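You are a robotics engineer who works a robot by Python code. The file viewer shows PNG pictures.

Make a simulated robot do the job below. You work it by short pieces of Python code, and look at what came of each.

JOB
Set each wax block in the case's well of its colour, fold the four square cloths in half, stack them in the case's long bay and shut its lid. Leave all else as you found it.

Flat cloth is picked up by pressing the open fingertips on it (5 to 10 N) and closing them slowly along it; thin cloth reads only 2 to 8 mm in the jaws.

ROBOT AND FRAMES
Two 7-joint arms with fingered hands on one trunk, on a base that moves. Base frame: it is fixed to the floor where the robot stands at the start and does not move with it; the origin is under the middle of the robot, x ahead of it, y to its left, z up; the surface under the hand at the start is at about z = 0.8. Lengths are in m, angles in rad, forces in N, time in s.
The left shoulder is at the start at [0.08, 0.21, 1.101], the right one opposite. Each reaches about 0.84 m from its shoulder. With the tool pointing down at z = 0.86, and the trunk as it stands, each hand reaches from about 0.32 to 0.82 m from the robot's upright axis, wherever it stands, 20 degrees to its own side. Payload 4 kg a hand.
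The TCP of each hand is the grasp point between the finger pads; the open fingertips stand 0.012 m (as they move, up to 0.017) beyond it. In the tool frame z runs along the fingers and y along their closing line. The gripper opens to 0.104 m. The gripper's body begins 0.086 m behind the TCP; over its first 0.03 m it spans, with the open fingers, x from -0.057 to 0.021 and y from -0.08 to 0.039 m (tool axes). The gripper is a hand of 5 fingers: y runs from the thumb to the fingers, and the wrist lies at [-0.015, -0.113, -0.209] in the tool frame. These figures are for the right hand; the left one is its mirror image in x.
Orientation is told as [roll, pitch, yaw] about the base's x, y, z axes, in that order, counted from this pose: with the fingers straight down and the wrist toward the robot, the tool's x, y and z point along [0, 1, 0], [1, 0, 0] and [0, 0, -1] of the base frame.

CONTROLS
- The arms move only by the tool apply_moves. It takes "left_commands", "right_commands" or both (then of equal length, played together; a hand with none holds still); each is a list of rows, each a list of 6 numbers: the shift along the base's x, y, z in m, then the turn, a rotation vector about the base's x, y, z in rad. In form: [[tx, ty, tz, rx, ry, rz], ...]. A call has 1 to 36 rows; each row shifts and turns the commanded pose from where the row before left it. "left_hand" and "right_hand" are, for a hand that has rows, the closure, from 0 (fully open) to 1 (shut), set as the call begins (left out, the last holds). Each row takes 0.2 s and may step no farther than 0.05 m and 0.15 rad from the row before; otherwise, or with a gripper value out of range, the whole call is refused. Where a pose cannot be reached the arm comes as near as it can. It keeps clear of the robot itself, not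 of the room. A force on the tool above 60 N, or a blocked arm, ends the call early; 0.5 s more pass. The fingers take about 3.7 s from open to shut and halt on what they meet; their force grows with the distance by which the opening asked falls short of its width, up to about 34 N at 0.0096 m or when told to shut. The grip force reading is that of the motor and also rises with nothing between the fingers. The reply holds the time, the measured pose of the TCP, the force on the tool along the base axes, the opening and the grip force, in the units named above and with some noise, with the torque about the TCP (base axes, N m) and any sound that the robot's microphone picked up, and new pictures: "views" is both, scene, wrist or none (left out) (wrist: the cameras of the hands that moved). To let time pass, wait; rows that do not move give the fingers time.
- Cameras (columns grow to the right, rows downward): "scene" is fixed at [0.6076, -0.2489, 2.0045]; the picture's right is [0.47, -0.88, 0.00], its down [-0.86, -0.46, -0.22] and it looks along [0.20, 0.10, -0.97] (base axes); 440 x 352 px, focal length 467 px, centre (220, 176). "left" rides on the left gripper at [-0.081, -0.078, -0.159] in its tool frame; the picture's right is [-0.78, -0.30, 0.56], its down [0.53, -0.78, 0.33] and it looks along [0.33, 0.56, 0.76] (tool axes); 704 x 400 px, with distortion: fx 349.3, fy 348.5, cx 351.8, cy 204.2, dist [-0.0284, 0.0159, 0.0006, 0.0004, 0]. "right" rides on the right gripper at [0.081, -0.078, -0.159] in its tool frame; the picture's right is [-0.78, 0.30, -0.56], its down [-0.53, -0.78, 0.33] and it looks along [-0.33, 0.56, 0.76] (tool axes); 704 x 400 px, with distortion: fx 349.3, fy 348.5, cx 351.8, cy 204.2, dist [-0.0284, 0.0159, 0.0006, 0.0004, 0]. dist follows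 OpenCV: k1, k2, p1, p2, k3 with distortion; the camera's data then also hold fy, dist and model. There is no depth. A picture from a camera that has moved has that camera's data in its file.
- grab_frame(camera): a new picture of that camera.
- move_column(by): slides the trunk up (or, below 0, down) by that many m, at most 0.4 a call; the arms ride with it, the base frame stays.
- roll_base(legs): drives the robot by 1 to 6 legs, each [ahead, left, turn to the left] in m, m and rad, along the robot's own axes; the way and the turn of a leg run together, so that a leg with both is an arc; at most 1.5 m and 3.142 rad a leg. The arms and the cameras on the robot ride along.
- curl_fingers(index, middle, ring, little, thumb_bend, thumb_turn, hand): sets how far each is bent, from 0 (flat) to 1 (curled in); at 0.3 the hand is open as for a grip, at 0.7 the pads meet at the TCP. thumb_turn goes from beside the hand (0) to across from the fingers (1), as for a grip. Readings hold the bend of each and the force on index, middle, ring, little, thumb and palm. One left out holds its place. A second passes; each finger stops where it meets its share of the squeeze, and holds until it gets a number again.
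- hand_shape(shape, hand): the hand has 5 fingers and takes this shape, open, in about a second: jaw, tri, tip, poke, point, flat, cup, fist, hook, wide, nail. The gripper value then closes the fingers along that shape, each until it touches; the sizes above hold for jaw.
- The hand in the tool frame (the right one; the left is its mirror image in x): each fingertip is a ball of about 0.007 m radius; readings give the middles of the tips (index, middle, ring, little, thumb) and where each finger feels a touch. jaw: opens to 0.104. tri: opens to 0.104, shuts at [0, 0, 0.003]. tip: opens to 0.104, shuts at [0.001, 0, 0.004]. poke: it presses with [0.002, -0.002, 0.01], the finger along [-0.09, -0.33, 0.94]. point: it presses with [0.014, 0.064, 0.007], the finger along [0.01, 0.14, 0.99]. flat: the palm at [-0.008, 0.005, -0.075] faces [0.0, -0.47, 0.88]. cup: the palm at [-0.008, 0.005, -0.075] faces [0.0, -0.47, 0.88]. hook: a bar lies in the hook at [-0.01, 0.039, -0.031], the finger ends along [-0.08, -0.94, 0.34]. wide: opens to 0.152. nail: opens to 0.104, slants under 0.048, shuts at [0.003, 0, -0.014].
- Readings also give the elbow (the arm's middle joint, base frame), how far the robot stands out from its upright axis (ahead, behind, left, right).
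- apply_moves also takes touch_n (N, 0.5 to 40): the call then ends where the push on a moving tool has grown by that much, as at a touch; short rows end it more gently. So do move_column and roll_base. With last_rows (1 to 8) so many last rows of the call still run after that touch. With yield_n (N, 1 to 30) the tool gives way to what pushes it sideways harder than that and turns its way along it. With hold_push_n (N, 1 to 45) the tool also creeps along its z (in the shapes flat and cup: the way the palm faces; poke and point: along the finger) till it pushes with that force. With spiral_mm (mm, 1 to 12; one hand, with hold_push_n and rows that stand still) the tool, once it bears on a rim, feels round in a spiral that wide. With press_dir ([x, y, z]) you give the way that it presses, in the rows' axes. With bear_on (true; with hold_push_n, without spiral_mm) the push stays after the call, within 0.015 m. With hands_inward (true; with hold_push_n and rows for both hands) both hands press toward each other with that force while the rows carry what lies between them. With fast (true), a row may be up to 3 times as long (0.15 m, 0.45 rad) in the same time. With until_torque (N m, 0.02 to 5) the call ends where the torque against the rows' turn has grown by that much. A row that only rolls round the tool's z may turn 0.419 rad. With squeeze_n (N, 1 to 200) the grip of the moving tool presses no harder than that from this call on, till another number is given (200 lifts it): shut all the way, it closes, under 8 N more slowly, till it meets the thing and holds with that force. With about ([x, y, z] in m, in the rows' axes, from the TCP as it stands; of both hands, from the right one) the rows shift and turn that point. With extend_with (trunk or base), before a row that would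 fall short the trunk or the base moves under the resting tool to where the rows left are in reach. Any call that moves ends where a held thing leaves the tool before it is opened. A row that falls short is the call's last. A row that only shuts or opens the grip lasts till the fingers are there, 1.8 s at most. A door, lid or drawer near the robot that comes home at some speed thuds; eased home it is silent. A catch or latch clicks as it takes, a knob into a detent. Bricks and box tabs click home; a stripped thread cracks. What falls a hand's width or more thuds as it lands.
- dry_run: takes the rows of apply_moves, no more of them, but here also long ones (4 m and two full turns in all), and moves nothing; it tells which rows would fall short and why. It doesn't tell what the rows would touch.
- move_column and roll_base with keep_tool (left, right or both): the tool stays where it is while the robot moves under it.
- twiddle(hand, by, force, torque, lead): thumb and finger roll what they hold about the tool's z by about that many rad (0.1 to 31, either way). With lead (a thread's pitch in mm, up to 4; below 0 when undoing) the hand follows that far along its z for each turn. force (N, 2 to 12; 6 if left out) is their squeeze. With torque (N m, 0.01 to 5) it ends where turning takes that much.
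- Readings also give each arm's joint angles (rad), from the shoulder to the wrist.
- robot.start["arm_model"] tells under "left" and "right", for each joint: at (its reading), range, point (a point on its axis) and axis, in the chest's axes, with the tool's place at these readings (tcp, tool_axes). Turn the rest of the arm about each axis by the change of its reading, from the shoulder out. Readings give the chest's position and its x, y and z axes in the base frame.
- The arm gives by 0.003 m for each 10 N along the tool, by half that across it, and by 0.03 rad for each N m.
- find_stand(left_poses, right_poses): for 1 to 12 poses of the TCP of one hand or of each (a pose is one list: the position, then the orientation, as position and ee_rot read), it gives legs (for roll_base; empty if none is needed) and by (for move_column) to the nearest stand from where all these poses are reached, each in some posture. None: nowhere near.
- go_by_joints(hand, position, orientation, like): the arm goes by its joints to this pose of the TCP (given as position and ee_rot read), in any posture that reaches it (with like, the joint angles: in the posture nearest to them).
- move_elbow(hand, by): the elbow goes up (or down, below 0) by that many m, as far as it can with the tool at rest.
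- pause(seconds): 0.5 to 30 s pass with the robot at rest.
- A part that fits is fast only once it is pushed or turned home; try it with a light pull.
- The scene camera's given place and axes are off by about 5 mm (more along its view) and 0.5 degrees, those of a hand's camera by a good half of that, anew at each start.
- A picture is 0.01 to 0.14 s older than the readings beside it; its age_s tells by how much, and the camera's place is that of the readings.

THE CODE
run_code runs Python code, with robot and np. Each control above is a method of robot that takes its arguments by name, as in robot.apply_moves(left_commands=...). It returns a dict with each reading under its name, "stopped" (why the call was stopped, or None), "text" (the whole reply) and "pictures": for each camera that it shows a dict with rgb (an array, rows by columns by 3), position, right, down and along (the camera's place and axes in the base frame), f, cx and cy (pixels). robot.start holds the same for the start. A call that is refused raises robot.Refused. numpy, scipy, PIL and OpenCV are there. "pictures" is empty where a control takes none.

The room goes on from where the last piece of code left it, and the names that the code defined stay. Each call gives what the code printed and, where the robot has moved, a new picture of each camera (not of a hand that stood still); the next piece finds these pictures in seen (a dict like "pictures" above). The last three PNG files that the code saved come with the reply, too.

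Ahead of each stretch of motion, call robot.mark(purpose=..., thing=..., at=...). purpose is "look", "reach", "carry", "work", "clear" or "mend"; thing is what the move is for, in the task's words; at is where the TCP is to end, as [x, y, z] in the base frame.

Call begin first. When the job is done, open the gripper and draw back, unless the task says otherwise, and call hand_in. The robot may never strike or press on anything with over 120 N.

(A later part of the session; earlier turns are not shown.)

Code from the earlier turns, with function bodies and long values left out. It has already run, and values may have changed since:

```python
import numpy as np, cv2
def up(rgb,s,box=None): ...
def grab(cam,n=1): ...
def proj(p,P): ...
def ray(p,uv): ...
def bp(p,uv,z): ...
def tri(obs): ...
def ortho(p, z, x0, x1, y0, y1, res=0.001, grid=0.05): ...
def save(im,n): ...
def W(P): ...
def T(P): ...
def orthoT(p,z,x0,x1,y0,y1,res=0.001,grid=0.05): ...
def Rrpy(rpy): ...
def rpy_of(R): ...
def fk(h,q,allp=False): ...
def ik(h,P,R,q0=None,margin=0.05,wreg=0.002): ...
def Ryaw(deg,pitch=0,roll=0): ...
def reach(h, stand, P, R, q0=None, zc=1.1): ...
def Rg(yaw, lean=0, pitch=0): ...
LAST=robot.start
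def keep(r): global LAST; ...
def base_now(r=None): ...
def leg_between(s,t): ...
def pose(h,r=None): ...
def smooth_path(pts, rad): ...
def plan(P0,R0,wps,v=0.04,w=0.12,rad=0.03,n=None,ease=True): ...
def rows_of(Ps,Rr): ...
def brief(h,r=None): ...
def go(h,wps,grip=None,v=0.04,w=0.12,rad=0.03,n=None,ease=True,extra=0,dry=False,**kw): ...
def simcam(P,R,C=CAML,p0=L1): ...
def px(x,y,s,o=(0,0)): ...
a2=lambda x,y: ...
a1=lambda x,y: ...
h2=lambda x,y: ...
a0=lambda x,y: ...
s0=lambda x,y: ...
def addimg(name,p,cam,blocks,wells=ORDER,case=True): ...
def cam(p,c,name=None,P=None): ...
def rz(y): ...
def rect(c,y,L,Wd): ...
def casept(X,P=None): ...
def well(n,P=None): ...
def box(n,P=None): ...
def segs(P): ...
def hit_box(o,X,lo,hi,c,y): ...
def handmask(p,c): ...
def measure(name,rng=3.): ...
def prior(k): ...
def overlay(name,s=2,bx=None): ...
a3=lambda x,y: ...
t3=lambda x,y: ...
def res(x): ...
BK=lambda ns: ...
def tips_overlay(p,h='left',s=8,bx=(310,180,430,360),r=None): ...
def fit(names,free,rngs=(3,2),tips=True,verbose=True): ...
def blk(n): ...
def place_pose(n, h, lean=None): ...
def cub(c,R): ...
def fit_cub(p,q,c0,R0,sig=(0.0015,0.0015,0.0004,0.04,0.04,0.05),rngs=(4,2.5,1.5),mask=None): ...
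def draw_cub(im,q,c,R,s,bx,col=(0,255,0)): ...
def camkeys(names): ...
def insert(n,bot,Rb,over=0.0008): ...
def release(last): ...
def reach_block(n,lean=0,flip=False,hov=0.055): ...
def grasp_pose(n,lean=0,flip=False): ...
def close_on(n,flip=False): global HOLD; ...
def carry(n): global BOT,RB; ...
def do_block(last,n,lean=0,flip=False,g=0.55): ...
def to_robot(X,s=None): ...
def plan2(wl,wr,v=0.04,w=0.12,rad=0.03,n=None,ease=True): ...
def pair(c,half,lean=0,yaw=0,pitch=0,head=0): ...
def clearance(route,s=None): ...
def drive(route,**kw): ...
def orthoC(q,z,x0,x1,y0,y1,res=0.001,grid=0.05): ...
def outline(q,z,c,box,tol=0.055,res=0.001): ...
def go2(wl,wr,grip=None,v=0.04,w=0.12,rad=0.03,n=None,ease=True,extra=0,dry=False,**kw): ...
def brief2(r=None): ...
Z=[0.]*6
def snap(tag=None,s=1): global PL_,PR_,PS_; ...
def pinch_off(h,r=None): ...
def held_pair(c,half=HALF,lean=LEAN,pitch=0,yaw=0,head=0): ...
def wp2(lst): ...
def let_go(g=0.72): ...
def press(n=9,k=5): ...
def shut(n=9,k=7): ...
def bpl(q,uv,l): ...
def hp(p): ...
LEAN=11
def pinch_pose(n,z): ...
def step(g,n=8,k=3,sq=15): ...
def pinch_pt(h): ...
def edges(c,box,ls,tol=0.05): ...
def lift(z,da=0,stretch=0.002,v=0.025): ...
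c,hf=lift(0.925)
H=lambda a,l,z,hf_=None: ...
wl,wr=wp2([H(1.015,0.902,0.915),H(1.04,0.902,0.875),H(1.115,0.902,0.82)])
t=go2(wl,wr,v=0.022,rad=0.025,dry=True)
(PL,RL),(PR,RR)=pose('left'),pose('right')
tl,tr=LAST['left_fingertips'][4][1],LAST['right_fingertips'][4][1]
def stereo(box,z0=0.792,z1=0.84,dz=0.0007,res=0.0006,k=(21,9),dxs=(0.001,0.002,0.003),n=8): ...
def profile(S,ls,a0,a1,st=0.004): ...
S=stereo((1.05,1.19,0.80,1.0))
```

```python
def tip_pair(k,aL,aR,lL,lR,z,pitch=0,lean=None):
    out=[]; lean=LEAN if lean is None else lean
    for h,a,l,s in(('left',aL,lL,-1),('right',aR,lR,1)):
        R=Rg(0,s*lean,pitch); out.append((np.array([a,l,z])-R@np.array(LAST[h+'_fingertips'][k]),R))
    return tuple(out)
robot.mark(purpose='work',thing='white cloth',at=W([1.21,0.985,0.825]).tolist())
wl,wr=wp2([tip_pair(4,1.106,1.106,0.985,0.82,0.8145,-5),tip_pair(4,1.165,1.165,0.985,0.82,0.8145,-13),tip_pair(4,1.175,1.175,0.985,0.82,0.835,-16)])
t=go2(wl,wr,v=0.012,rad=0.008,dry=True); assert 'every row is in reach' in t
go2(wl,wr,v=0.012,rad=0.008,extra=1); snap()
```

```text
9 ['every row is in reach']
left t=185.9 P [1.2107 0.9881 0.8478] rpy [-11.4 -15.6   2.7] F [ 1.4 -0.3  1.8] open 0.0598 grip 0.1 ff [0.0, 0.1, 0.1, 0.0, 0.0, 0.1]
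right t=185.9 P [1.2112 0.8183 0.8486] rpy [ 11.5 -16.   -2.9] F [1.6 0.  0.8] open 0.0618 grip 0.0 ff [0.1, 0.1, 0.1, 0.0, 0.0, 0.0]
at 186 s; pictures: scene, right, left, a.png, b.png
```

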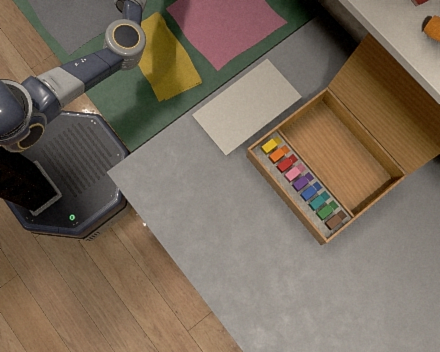

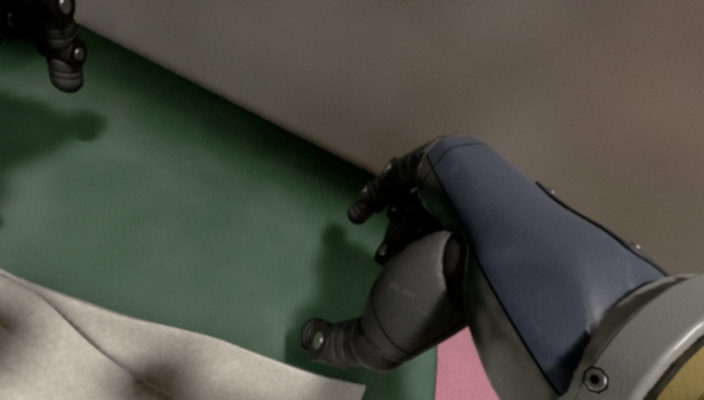

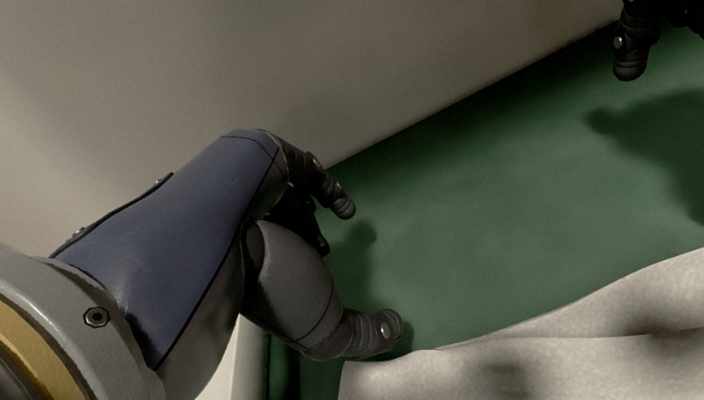

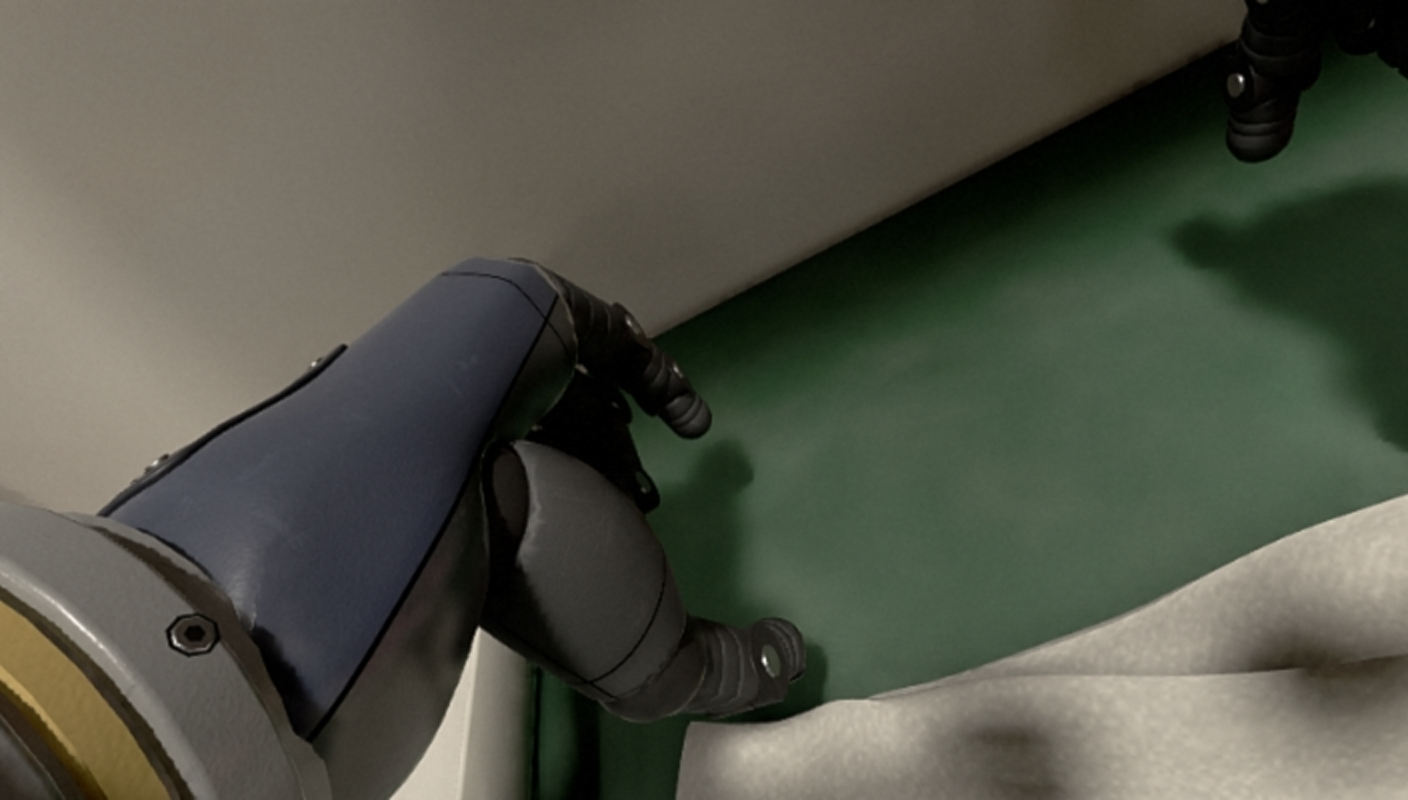

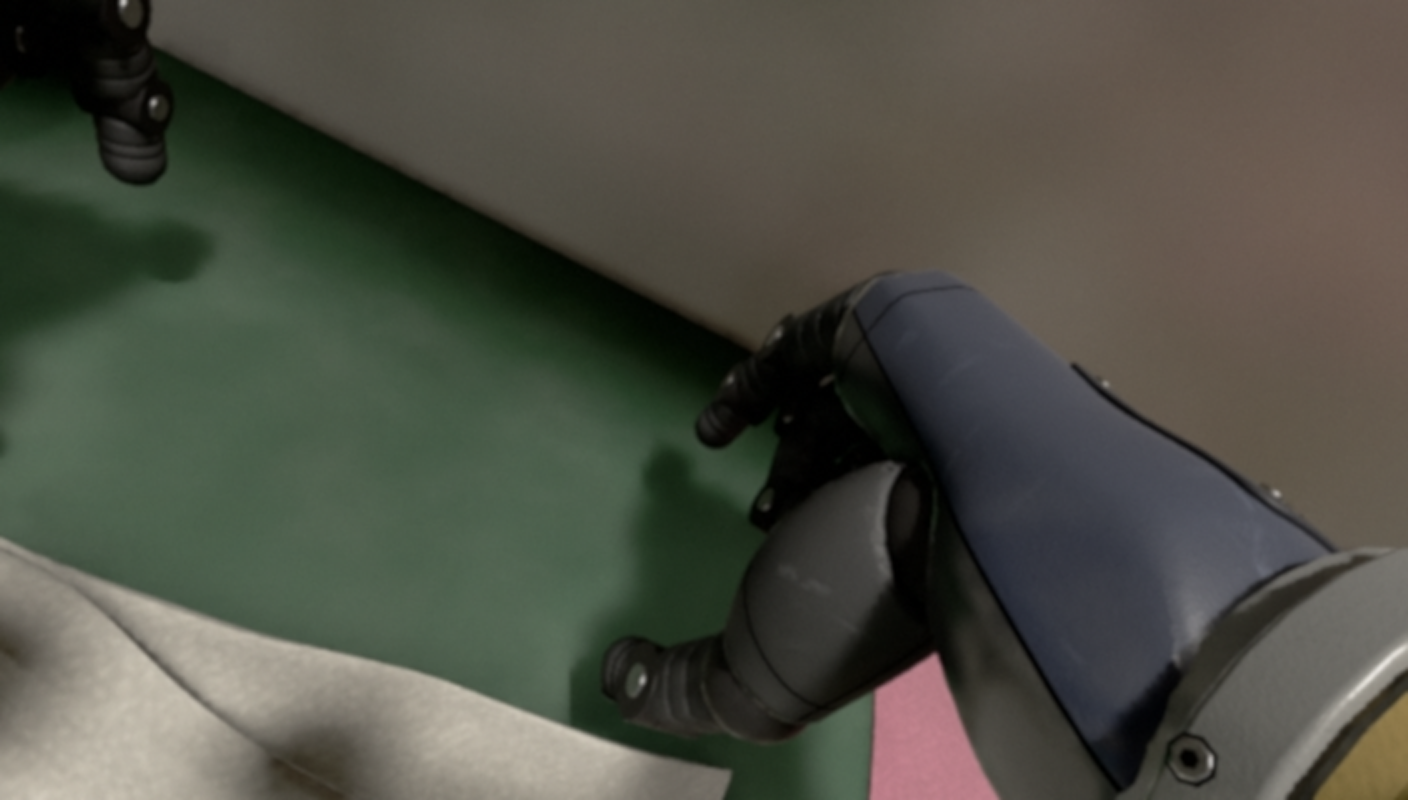

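```python
robot.mark(purpose='reach',thing='grey cloth',at=W([0.8435,0.985,0.812]).tolist())
wl,wr=wp2([pair([1.18,0.902,0.89],0.082,11,0,-10),pair([1.04,0.902,0.905],0.082,11,0,0)])
go2(wl,wr,rad=0.04,extra=1); snap()
save(np.hstack([ortho(cam(PL_,'left'),0.803,0.94,1.22,0.74,1.07,0.0005),ortho(cam(PR_,'right'),0.803,0.94,1.22,0.74,1.07,0.0005)]),'c.png')
```

```text
left t=187.8 P [1.0399 0.9845 0.9056] rpy [-10.9  -0.4   0.3] F [ 1.5 -0.7  1.1] open 0.0598 grip 0.0 ff [0.1, 0.1, 0.1, 0.1, 0.0, 0.1]
right t=187.8 P [1.0392 0.819  0.9047] rpy [10.7  0.  -0.4] F [1.7 1.5 1.3] open 0.0618 grip 0.0 ff [0.0, 0.1, 0.1, 0.0, 0.1, 0.0]
at 188 s; pictures: scene, right, left, a.png, b.png, c.png
```

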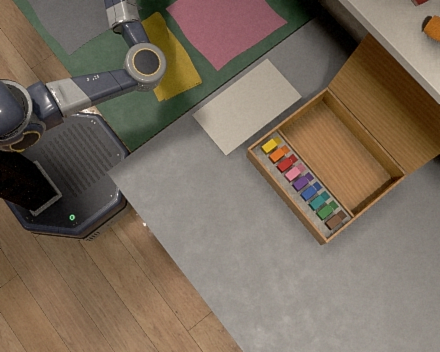

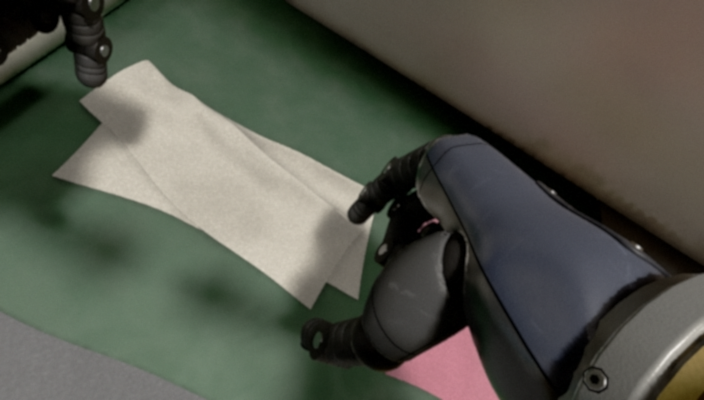

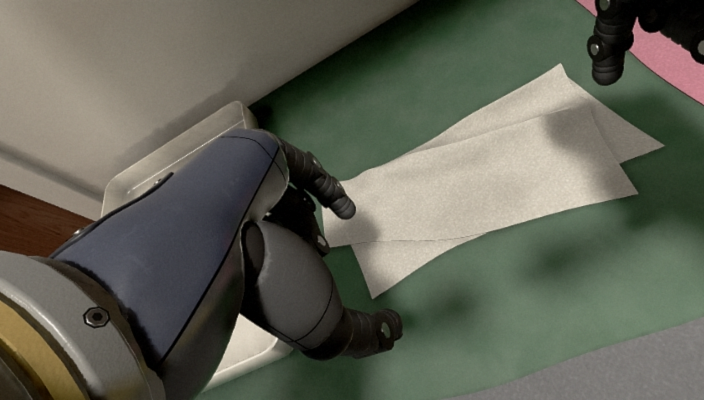

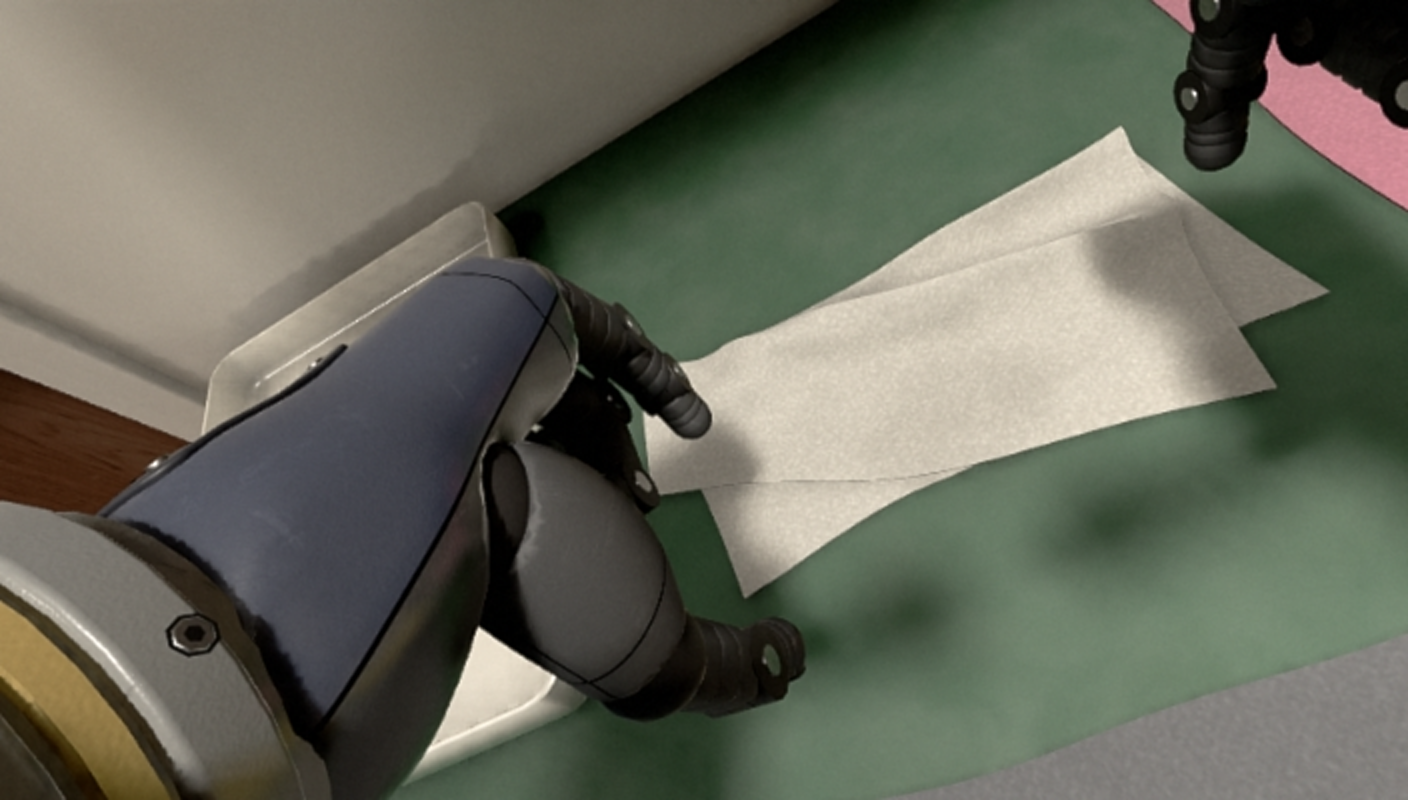

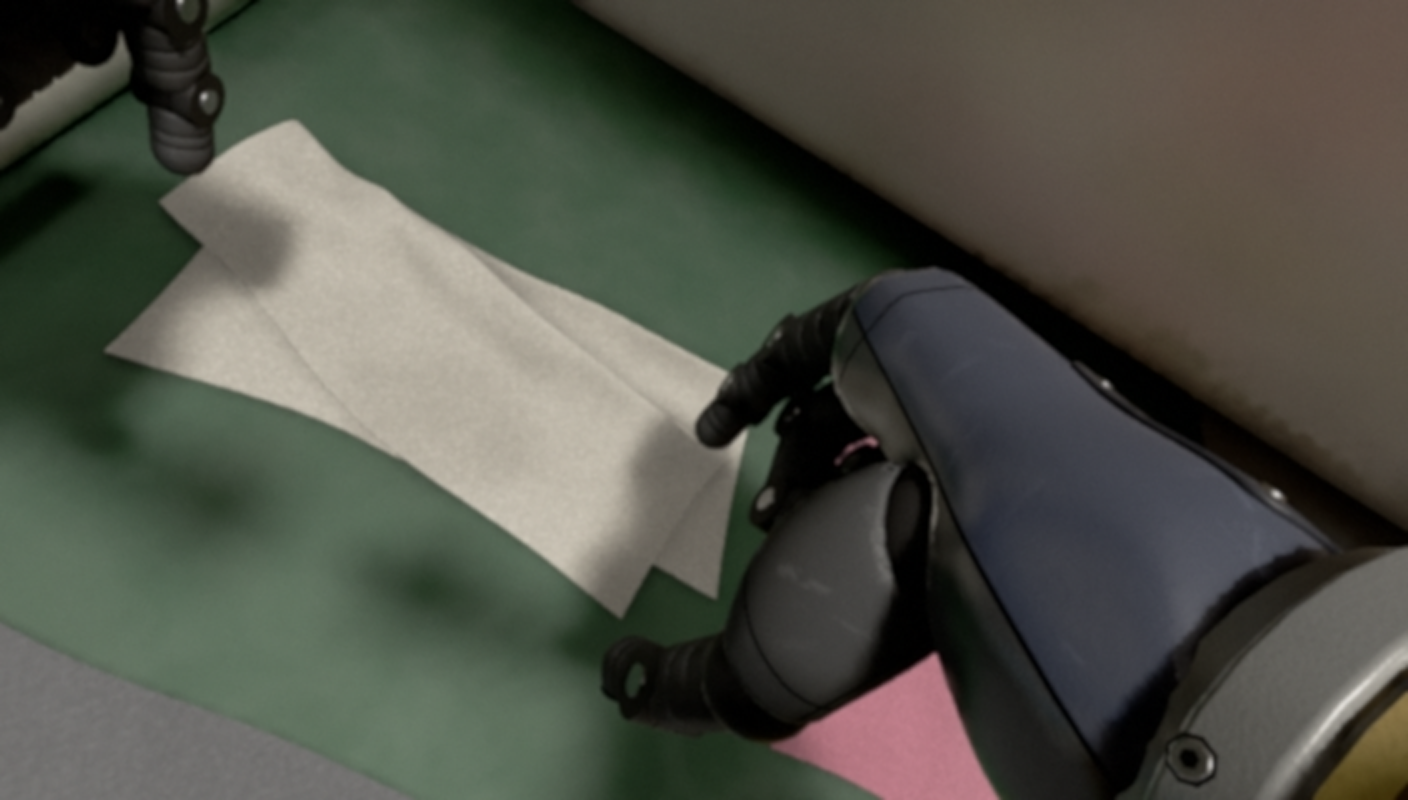

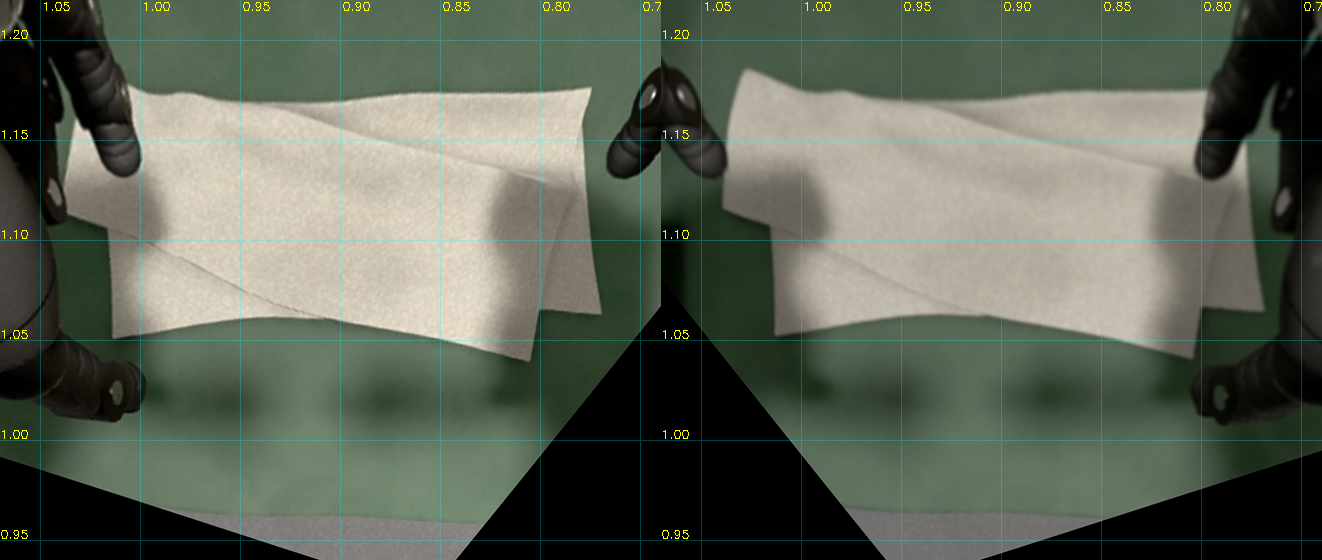

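```python
S=stereo((1.02,1.20,0.77,1.05),z1=0.83,k=(15,15)); save(up(S[4],1.5),'c.png'); profile(S,(1.0,0.98,0.95,0.92,0.89,0.86,0.83,0.81),1.04,1.19,0.006)
```

```text
stereo (np.float32(0.8599144), 0.001)
a    1040 1046 1052 1058 1064 1070 1076 1082 1088 1094 1100 1106 1112 1118 1124 1130 1136 1142 1148 1154 1160 1166 1172 1178 1184
1.00   21   10    9    8   -4    3    3    3    1   -4    2    3   -5   -5   -2   -5    .    .    .   28   21   11    2   13    5
0.98   31   18    3    9    4    2    1    1    3    3    4    3    2    3    3    3    9   14   30   23   15   23   16    9    2
0.95    .   29   15   -1   15    1    3    3    3    3    3    2    2    2    5    6    9   11   21   18   29   20   12    4   -2
0.92    .   29   13   -1   -5    0    3    3    3    3    3    3    3    5    5   10   16   24   23   33   28   20   12    3   -5
0.89   23    1    4    0   -1   -5    4    4    3    3    3    3    3    3    7    4   23   20   28   20   12   22   15    8    0
0.86   20    6   -1   -2   -5    5    5    4    4    3    2    3    3    4   28   20   19   13   32   24   33   27   19   11    4
0.83    4    0   -1   -5    4    5    5    4    3    3    2    1    3    3   10   15   13    8   31   25   33   26   18   11    3
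0.81    1   -1    8    7    0   -4    4    6    4    3   -2   -5    6    6    4   -1   13    3   33   33   16   16   19   11    4
at 188 s; pictures: c.png
```

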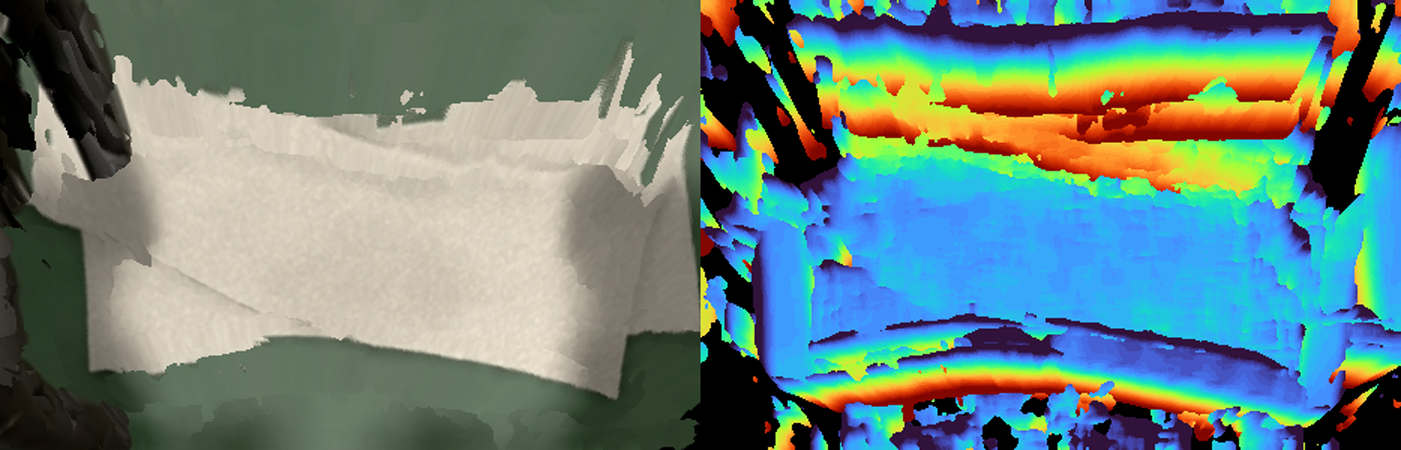

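```python
robot.mark(purpose='mend',thing='white cloth',at=W([1.08,0.975,0.825]).tolist())
wl,wr=wp2([tip_pair(4,1.115,1.062,0.995,0.825,0.85,-18),tip_pair(4,1.115,1.062,0.995,0.825,0.8135,-18)])
go2(wl,wr,v=0.025,rad=0.02,extra=2)
r=keep(robot.apply_moves(left_commands=[Z]*4,right_commands=[Z]*4,hold_push_n=4,press_dir=[0,0,-1])); brief2()
def tip_pt(h,k): P,R=pose(h); return P+R@np.array(LAST[h+'_fingertips'][k])
print(tip_pt('left',4),tip_pt('right',4))
rl=[W([-0.036/4,-0.011/4,0]).tolist()+[0,0,0]]*4; rr=[W([-0.004/4,-0.016/4,0]).tolist()+[0,0,0]]*4
r=keep(robot.apply_moves(left_commands=rl,right_commands=rr,hold_push_n=3,press_dir=[0,0,-1])); brief2(); print(tip_pt('left',4),tip_pt('right',4))
snap(); save(np.hstack([ortho(cam(PL_,'left'),0.803,0.94,1.22,0.74,1.07,0.0005),ortho(cam(PR_,'right'),0.803,0.94,1.22,0.74,1.07,0.0005)]),'c.png')
```

```text
left t=189.9 P [1.1499 0.9966 0.8271] rpy [-11.7 -17.6   3.8] F [ 0.6 -1.5  1.6] open 0.0598 grip 0.0 ff [0.0, 0.1, 0.1, 0.0, 0.1, 0.1]
right t=189.9 P [1.0964 0.8222 0.8282] rpy [ 11.7 -17.4  -3.4] F [1.4 0.7 3. ] open 0.0618 grip 0.1 ff [0.0, 0.0, 0.0, 0.0, 0.1, 0.1]
left t=191.0 P [1.1496 0.9971 0.8248] rpy [-11.8 -17.6   3.8] F [-0.4 -3.1  3.4] open 0.0598 grip 0.0 ff [0.0, 0.0, 0.1, 0.1, 0.1, 0.1]
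right t=191.0 P [1.0966 0.8221 0.8275] rpy [ 11.6 -17.4  -3.4] F [1.2 0.4 2.7] open 0.0618 grip 0.1 ff [0.0, 0.0, 0.0, 0.1, 0.1, 0.0]
[1.1146 0.9941 0.8104] [1.0614 0.8249 0.8132]
left t=192.2 P [1.1136 0.9861 0.8249] rpy [-11.7 -17.6   3.8] F [ 2.2 -1.3  4.1] open 0.0595 grip 0.1 ff [0.0, 0.0, 0.0, 0.0, 0.0, 0.0]
right t=192.2 P [1.0926 0.8055 0.8272] rpy [ 11.6 -17.4  -3.4] F [2.  1.2 3.4] open 0.0618 grip 0.0 ff [0.1, 0.0, 0.0, 0.1, 0.0, 0.1]
[1.0787 0.983  0.8105] [1.0574 0.8082 0.8129]
at 192 s; pictures: scene, right, left, a.png, b.png, c.png
```

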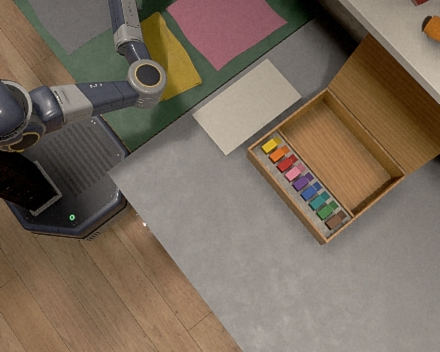

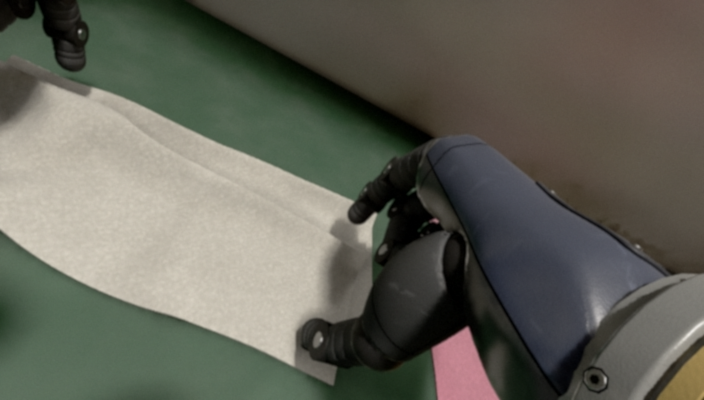

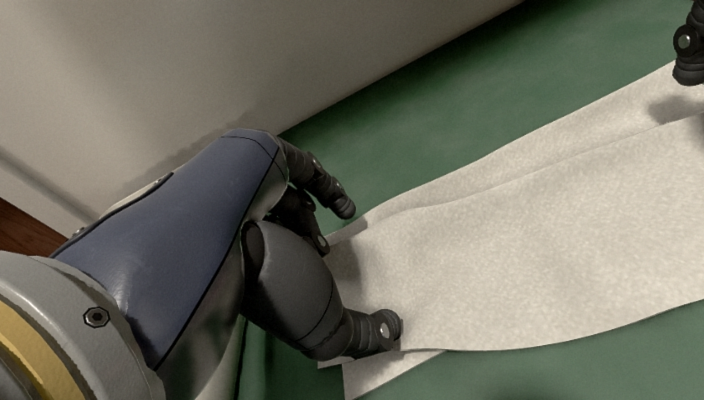

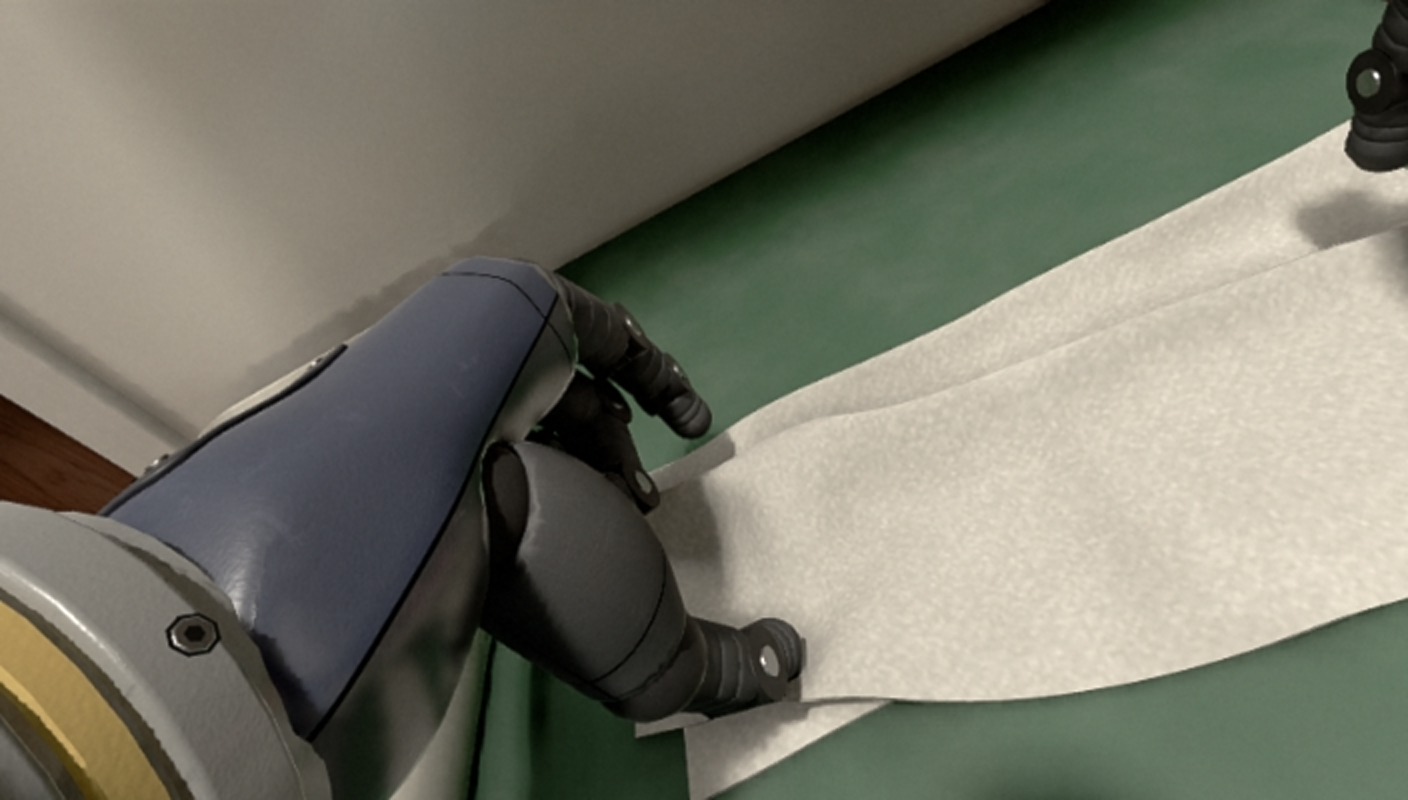

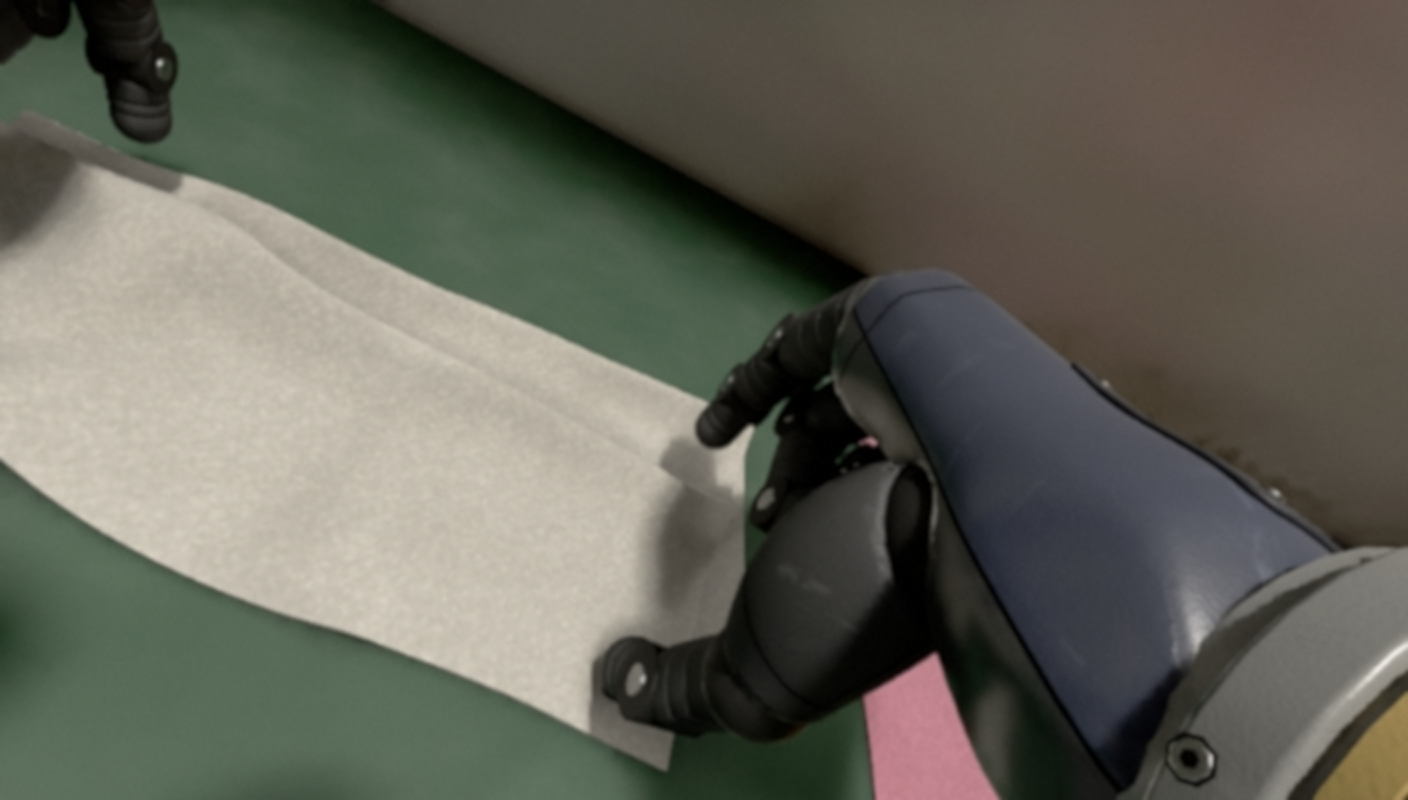

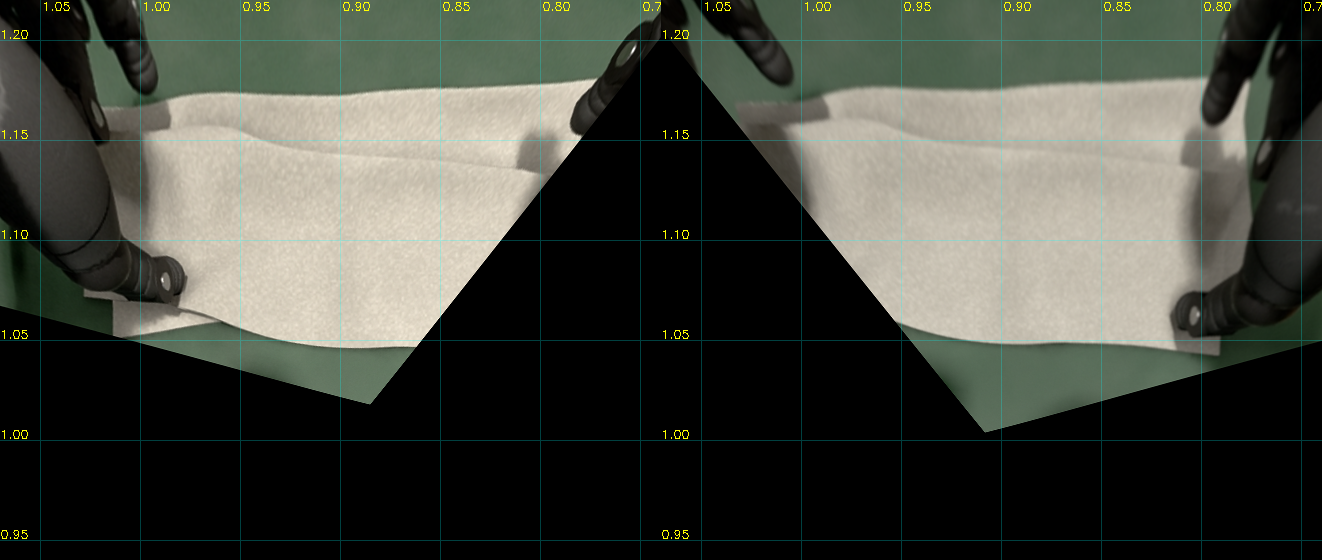

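```python
rl=[W([-0.043/5,-0.009/5,0]).tolist()+[0,0,0]]*5; rr=[W([-0.02/5,-0.014/5,0]).tolist()+[0,0,0]]*5
r=keep(robot.apply_moves(left_commands=rl,right_commands=rr,hold_push_n=3,press_dir=[0,0,-1])); brief2(); print(tip_pt('left',4),tip_pt('right',4))
def view(box,z=0.803,res=0.0005,big=True):
    global PL_,PR_,PS_
    PL_=grab('left',3); PR_=grab('right',3); PS_=grab('scene',3)
    if big: save(up(PL_['rgb'],2),'a.png')
    save(np.hstack([ortho(cam(PL_,'left'),z,*box,res),ortho(cam(PR_,'right'),z,*box,res)]),'c.png')
view((0.96,1.22,0.74,1.07))
```

```text
left t=193.8 P [1.0698 0.9768 0.8248] rpy [-11.7 -17.6   3.8] F [1.4 0.  2.8] open 0.0605 grip 0.0 ff [0.1, 0.0, 0.1, 0.0, 0.1, 0.0]
right t=193.8 P [1.0722 0.7922 0.8273] rpy [ 11.7 -17.4  -3.4] F [2.4 0.7 2.2] open 0.0618 grip 0.1 ff [0.0, 0.0, 0.0, 0.0, 0.1, 0.0]
[1.0341 0.974  0.8106] [1.0369 0.7949 0.813 ]
at 194 s; pictures: scene, right, left, a.png, c.png
```

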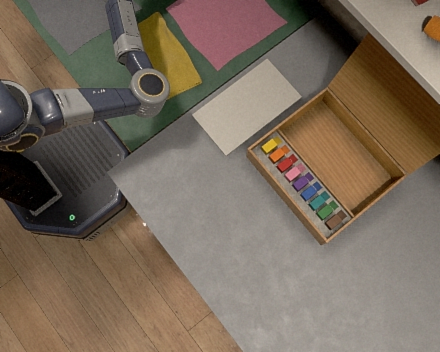

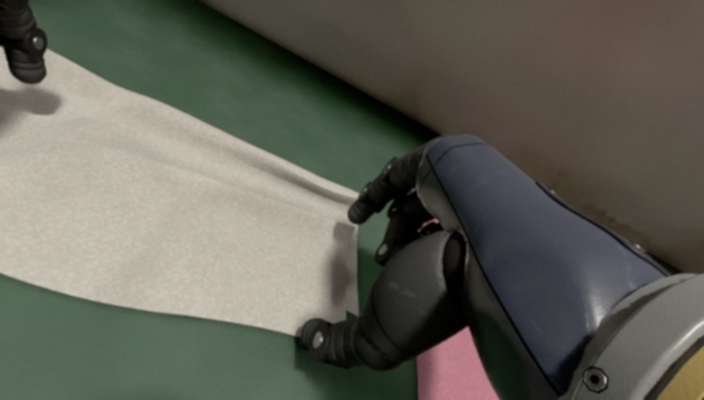

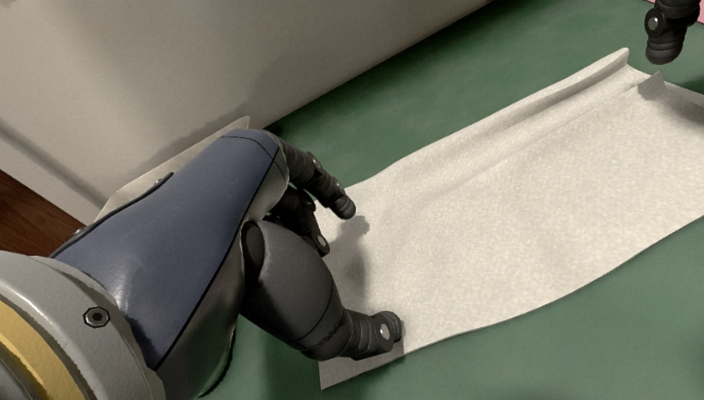

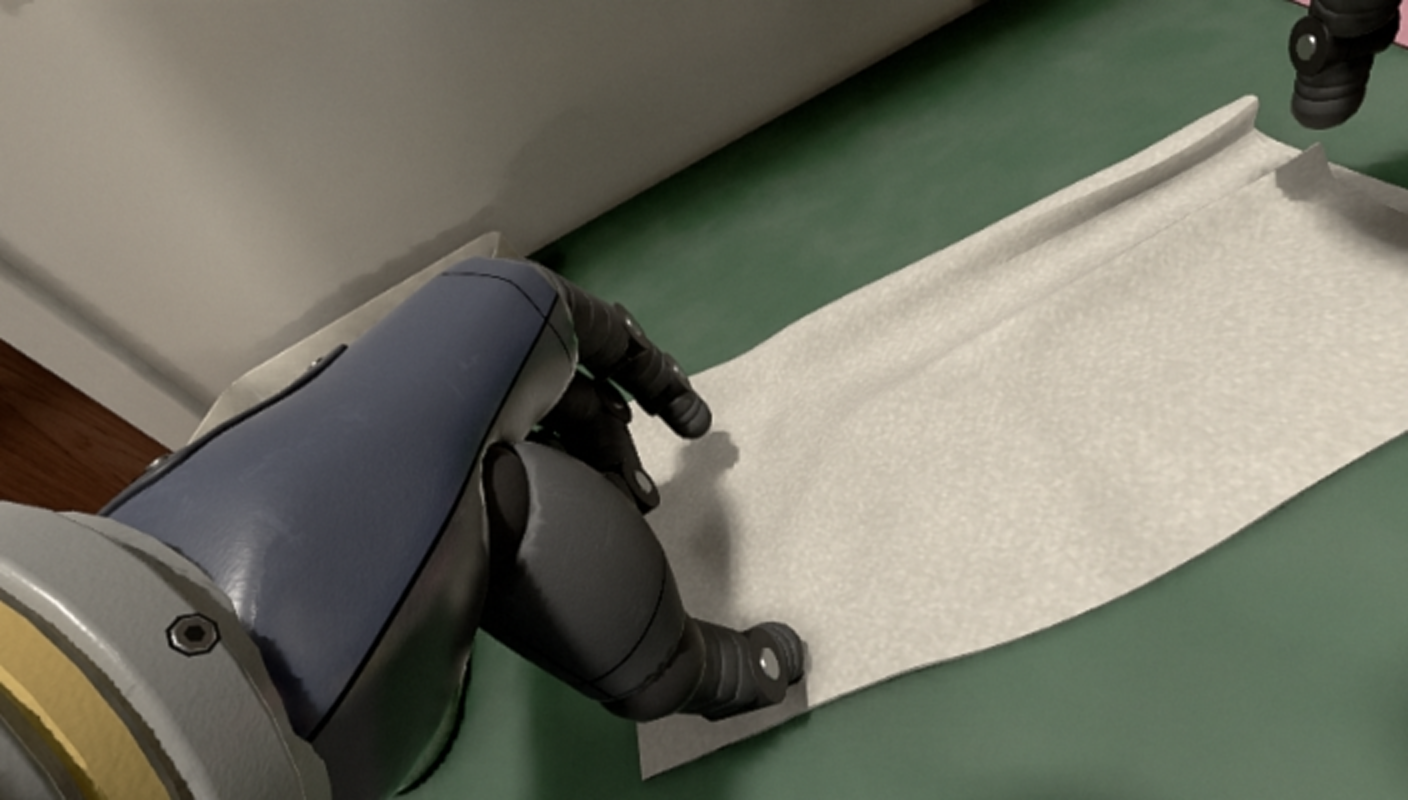

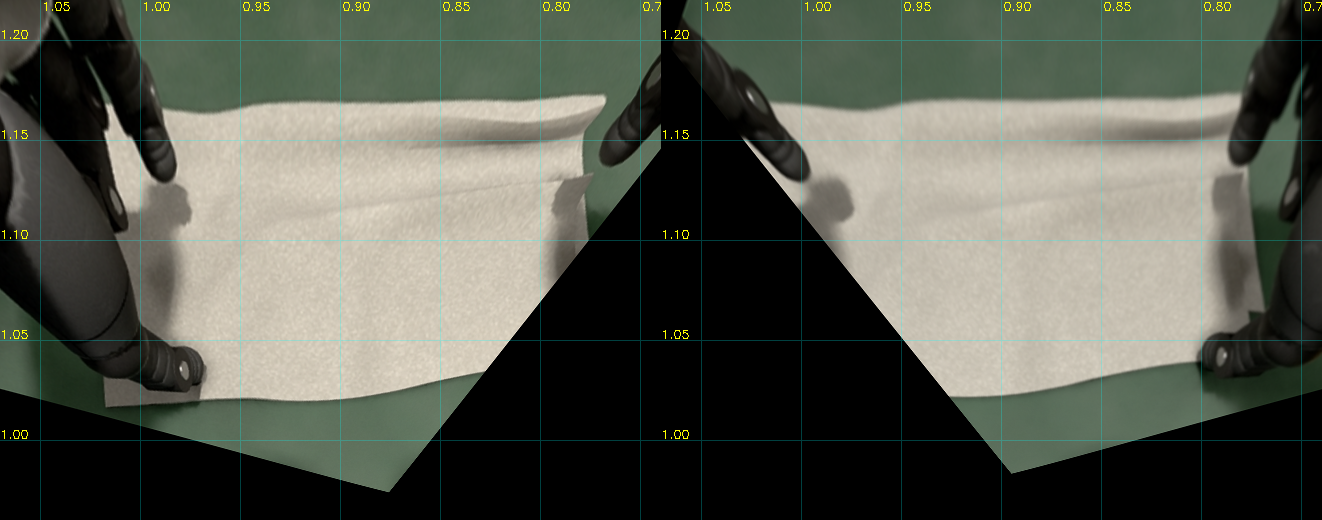

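```python
P,R=pose('right'); tp=tip_pt('right',4); f=lambda X:(P+np.array(X)-tp,None)
go('right',[f([1.042,0.797,0.821]),f([1.058,0.803,0.821]),f([1.058,0.803,0.8098])],v=0.012,rad=0.005,extra=1); print(tip_pt('right',4))
P,R=pose('right'); go('right',[(P+[-0.022,-0.006,-0.0003],None)],n=3,ease=False); print(tip_pt('right',4))
robot.mark(purpose='clear',thing='white cloth',at=W([1.03,0.984,0.89]).tolist())
(PL,RL),(PR,RR)=pose('left'),pose('right'); l,r_=pair([1.02,0.902,0.90],0.082,11,0,0)
go2([(PL+[0,0,0.035],None),l],[(PR+[0,0,0.035],None),r_],v=0.03,extra=1)
view((0.94,1.22,0.74,1.07))
```

```text
right t=195.0 P [1.0937 0.8006 0.8236] rpy [ 11.6 -17.4  -3.4] F [1.5 0.4 3. ] open 0.0618 grip 0.0 ff [0.0, 0.0, 0.0, 0.0, 0.1, 0.0] stop None
   >> right joints allow a turn about the tool's z of: [1.571, -0.698]
[1.0585 0.8033 0.8093]
right t=196.0 P [1.0714 0.7938 0.8237] rpy [ 11.7 -17.4  -3.5] F [2.5 2.  1. ] open 0.0614 grip 0.1 ff [0.0, 0.0, 0.0, 0.0, 0.0, 0.1] stop None
   >> right joints allow a turn about the tool's z of: [1.745, -0.873]
[1.0362 0.7966 0.8094]
left t=197.4 P [1.0201 0.9838 0.8996] rpy [-11.    0.5  -0.4] F [ 1.1 -2.7  0.4] open 0.0602 grip 0.1 ff [0.1, 0.0, 0.0, 0.0, 0.0, 0.0]
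right t=197.4 P [1.0199 0.8205 0.8997] rpy [11.1  0.   0.3] F [2.4 0.  1. ] open 0.0614 grip 0.2 ff [0.0, 0.0, 0.0, 0.0, 0.1, 0.0]
at 197 s; pictures: scene, right, left, a.png, c.png
```

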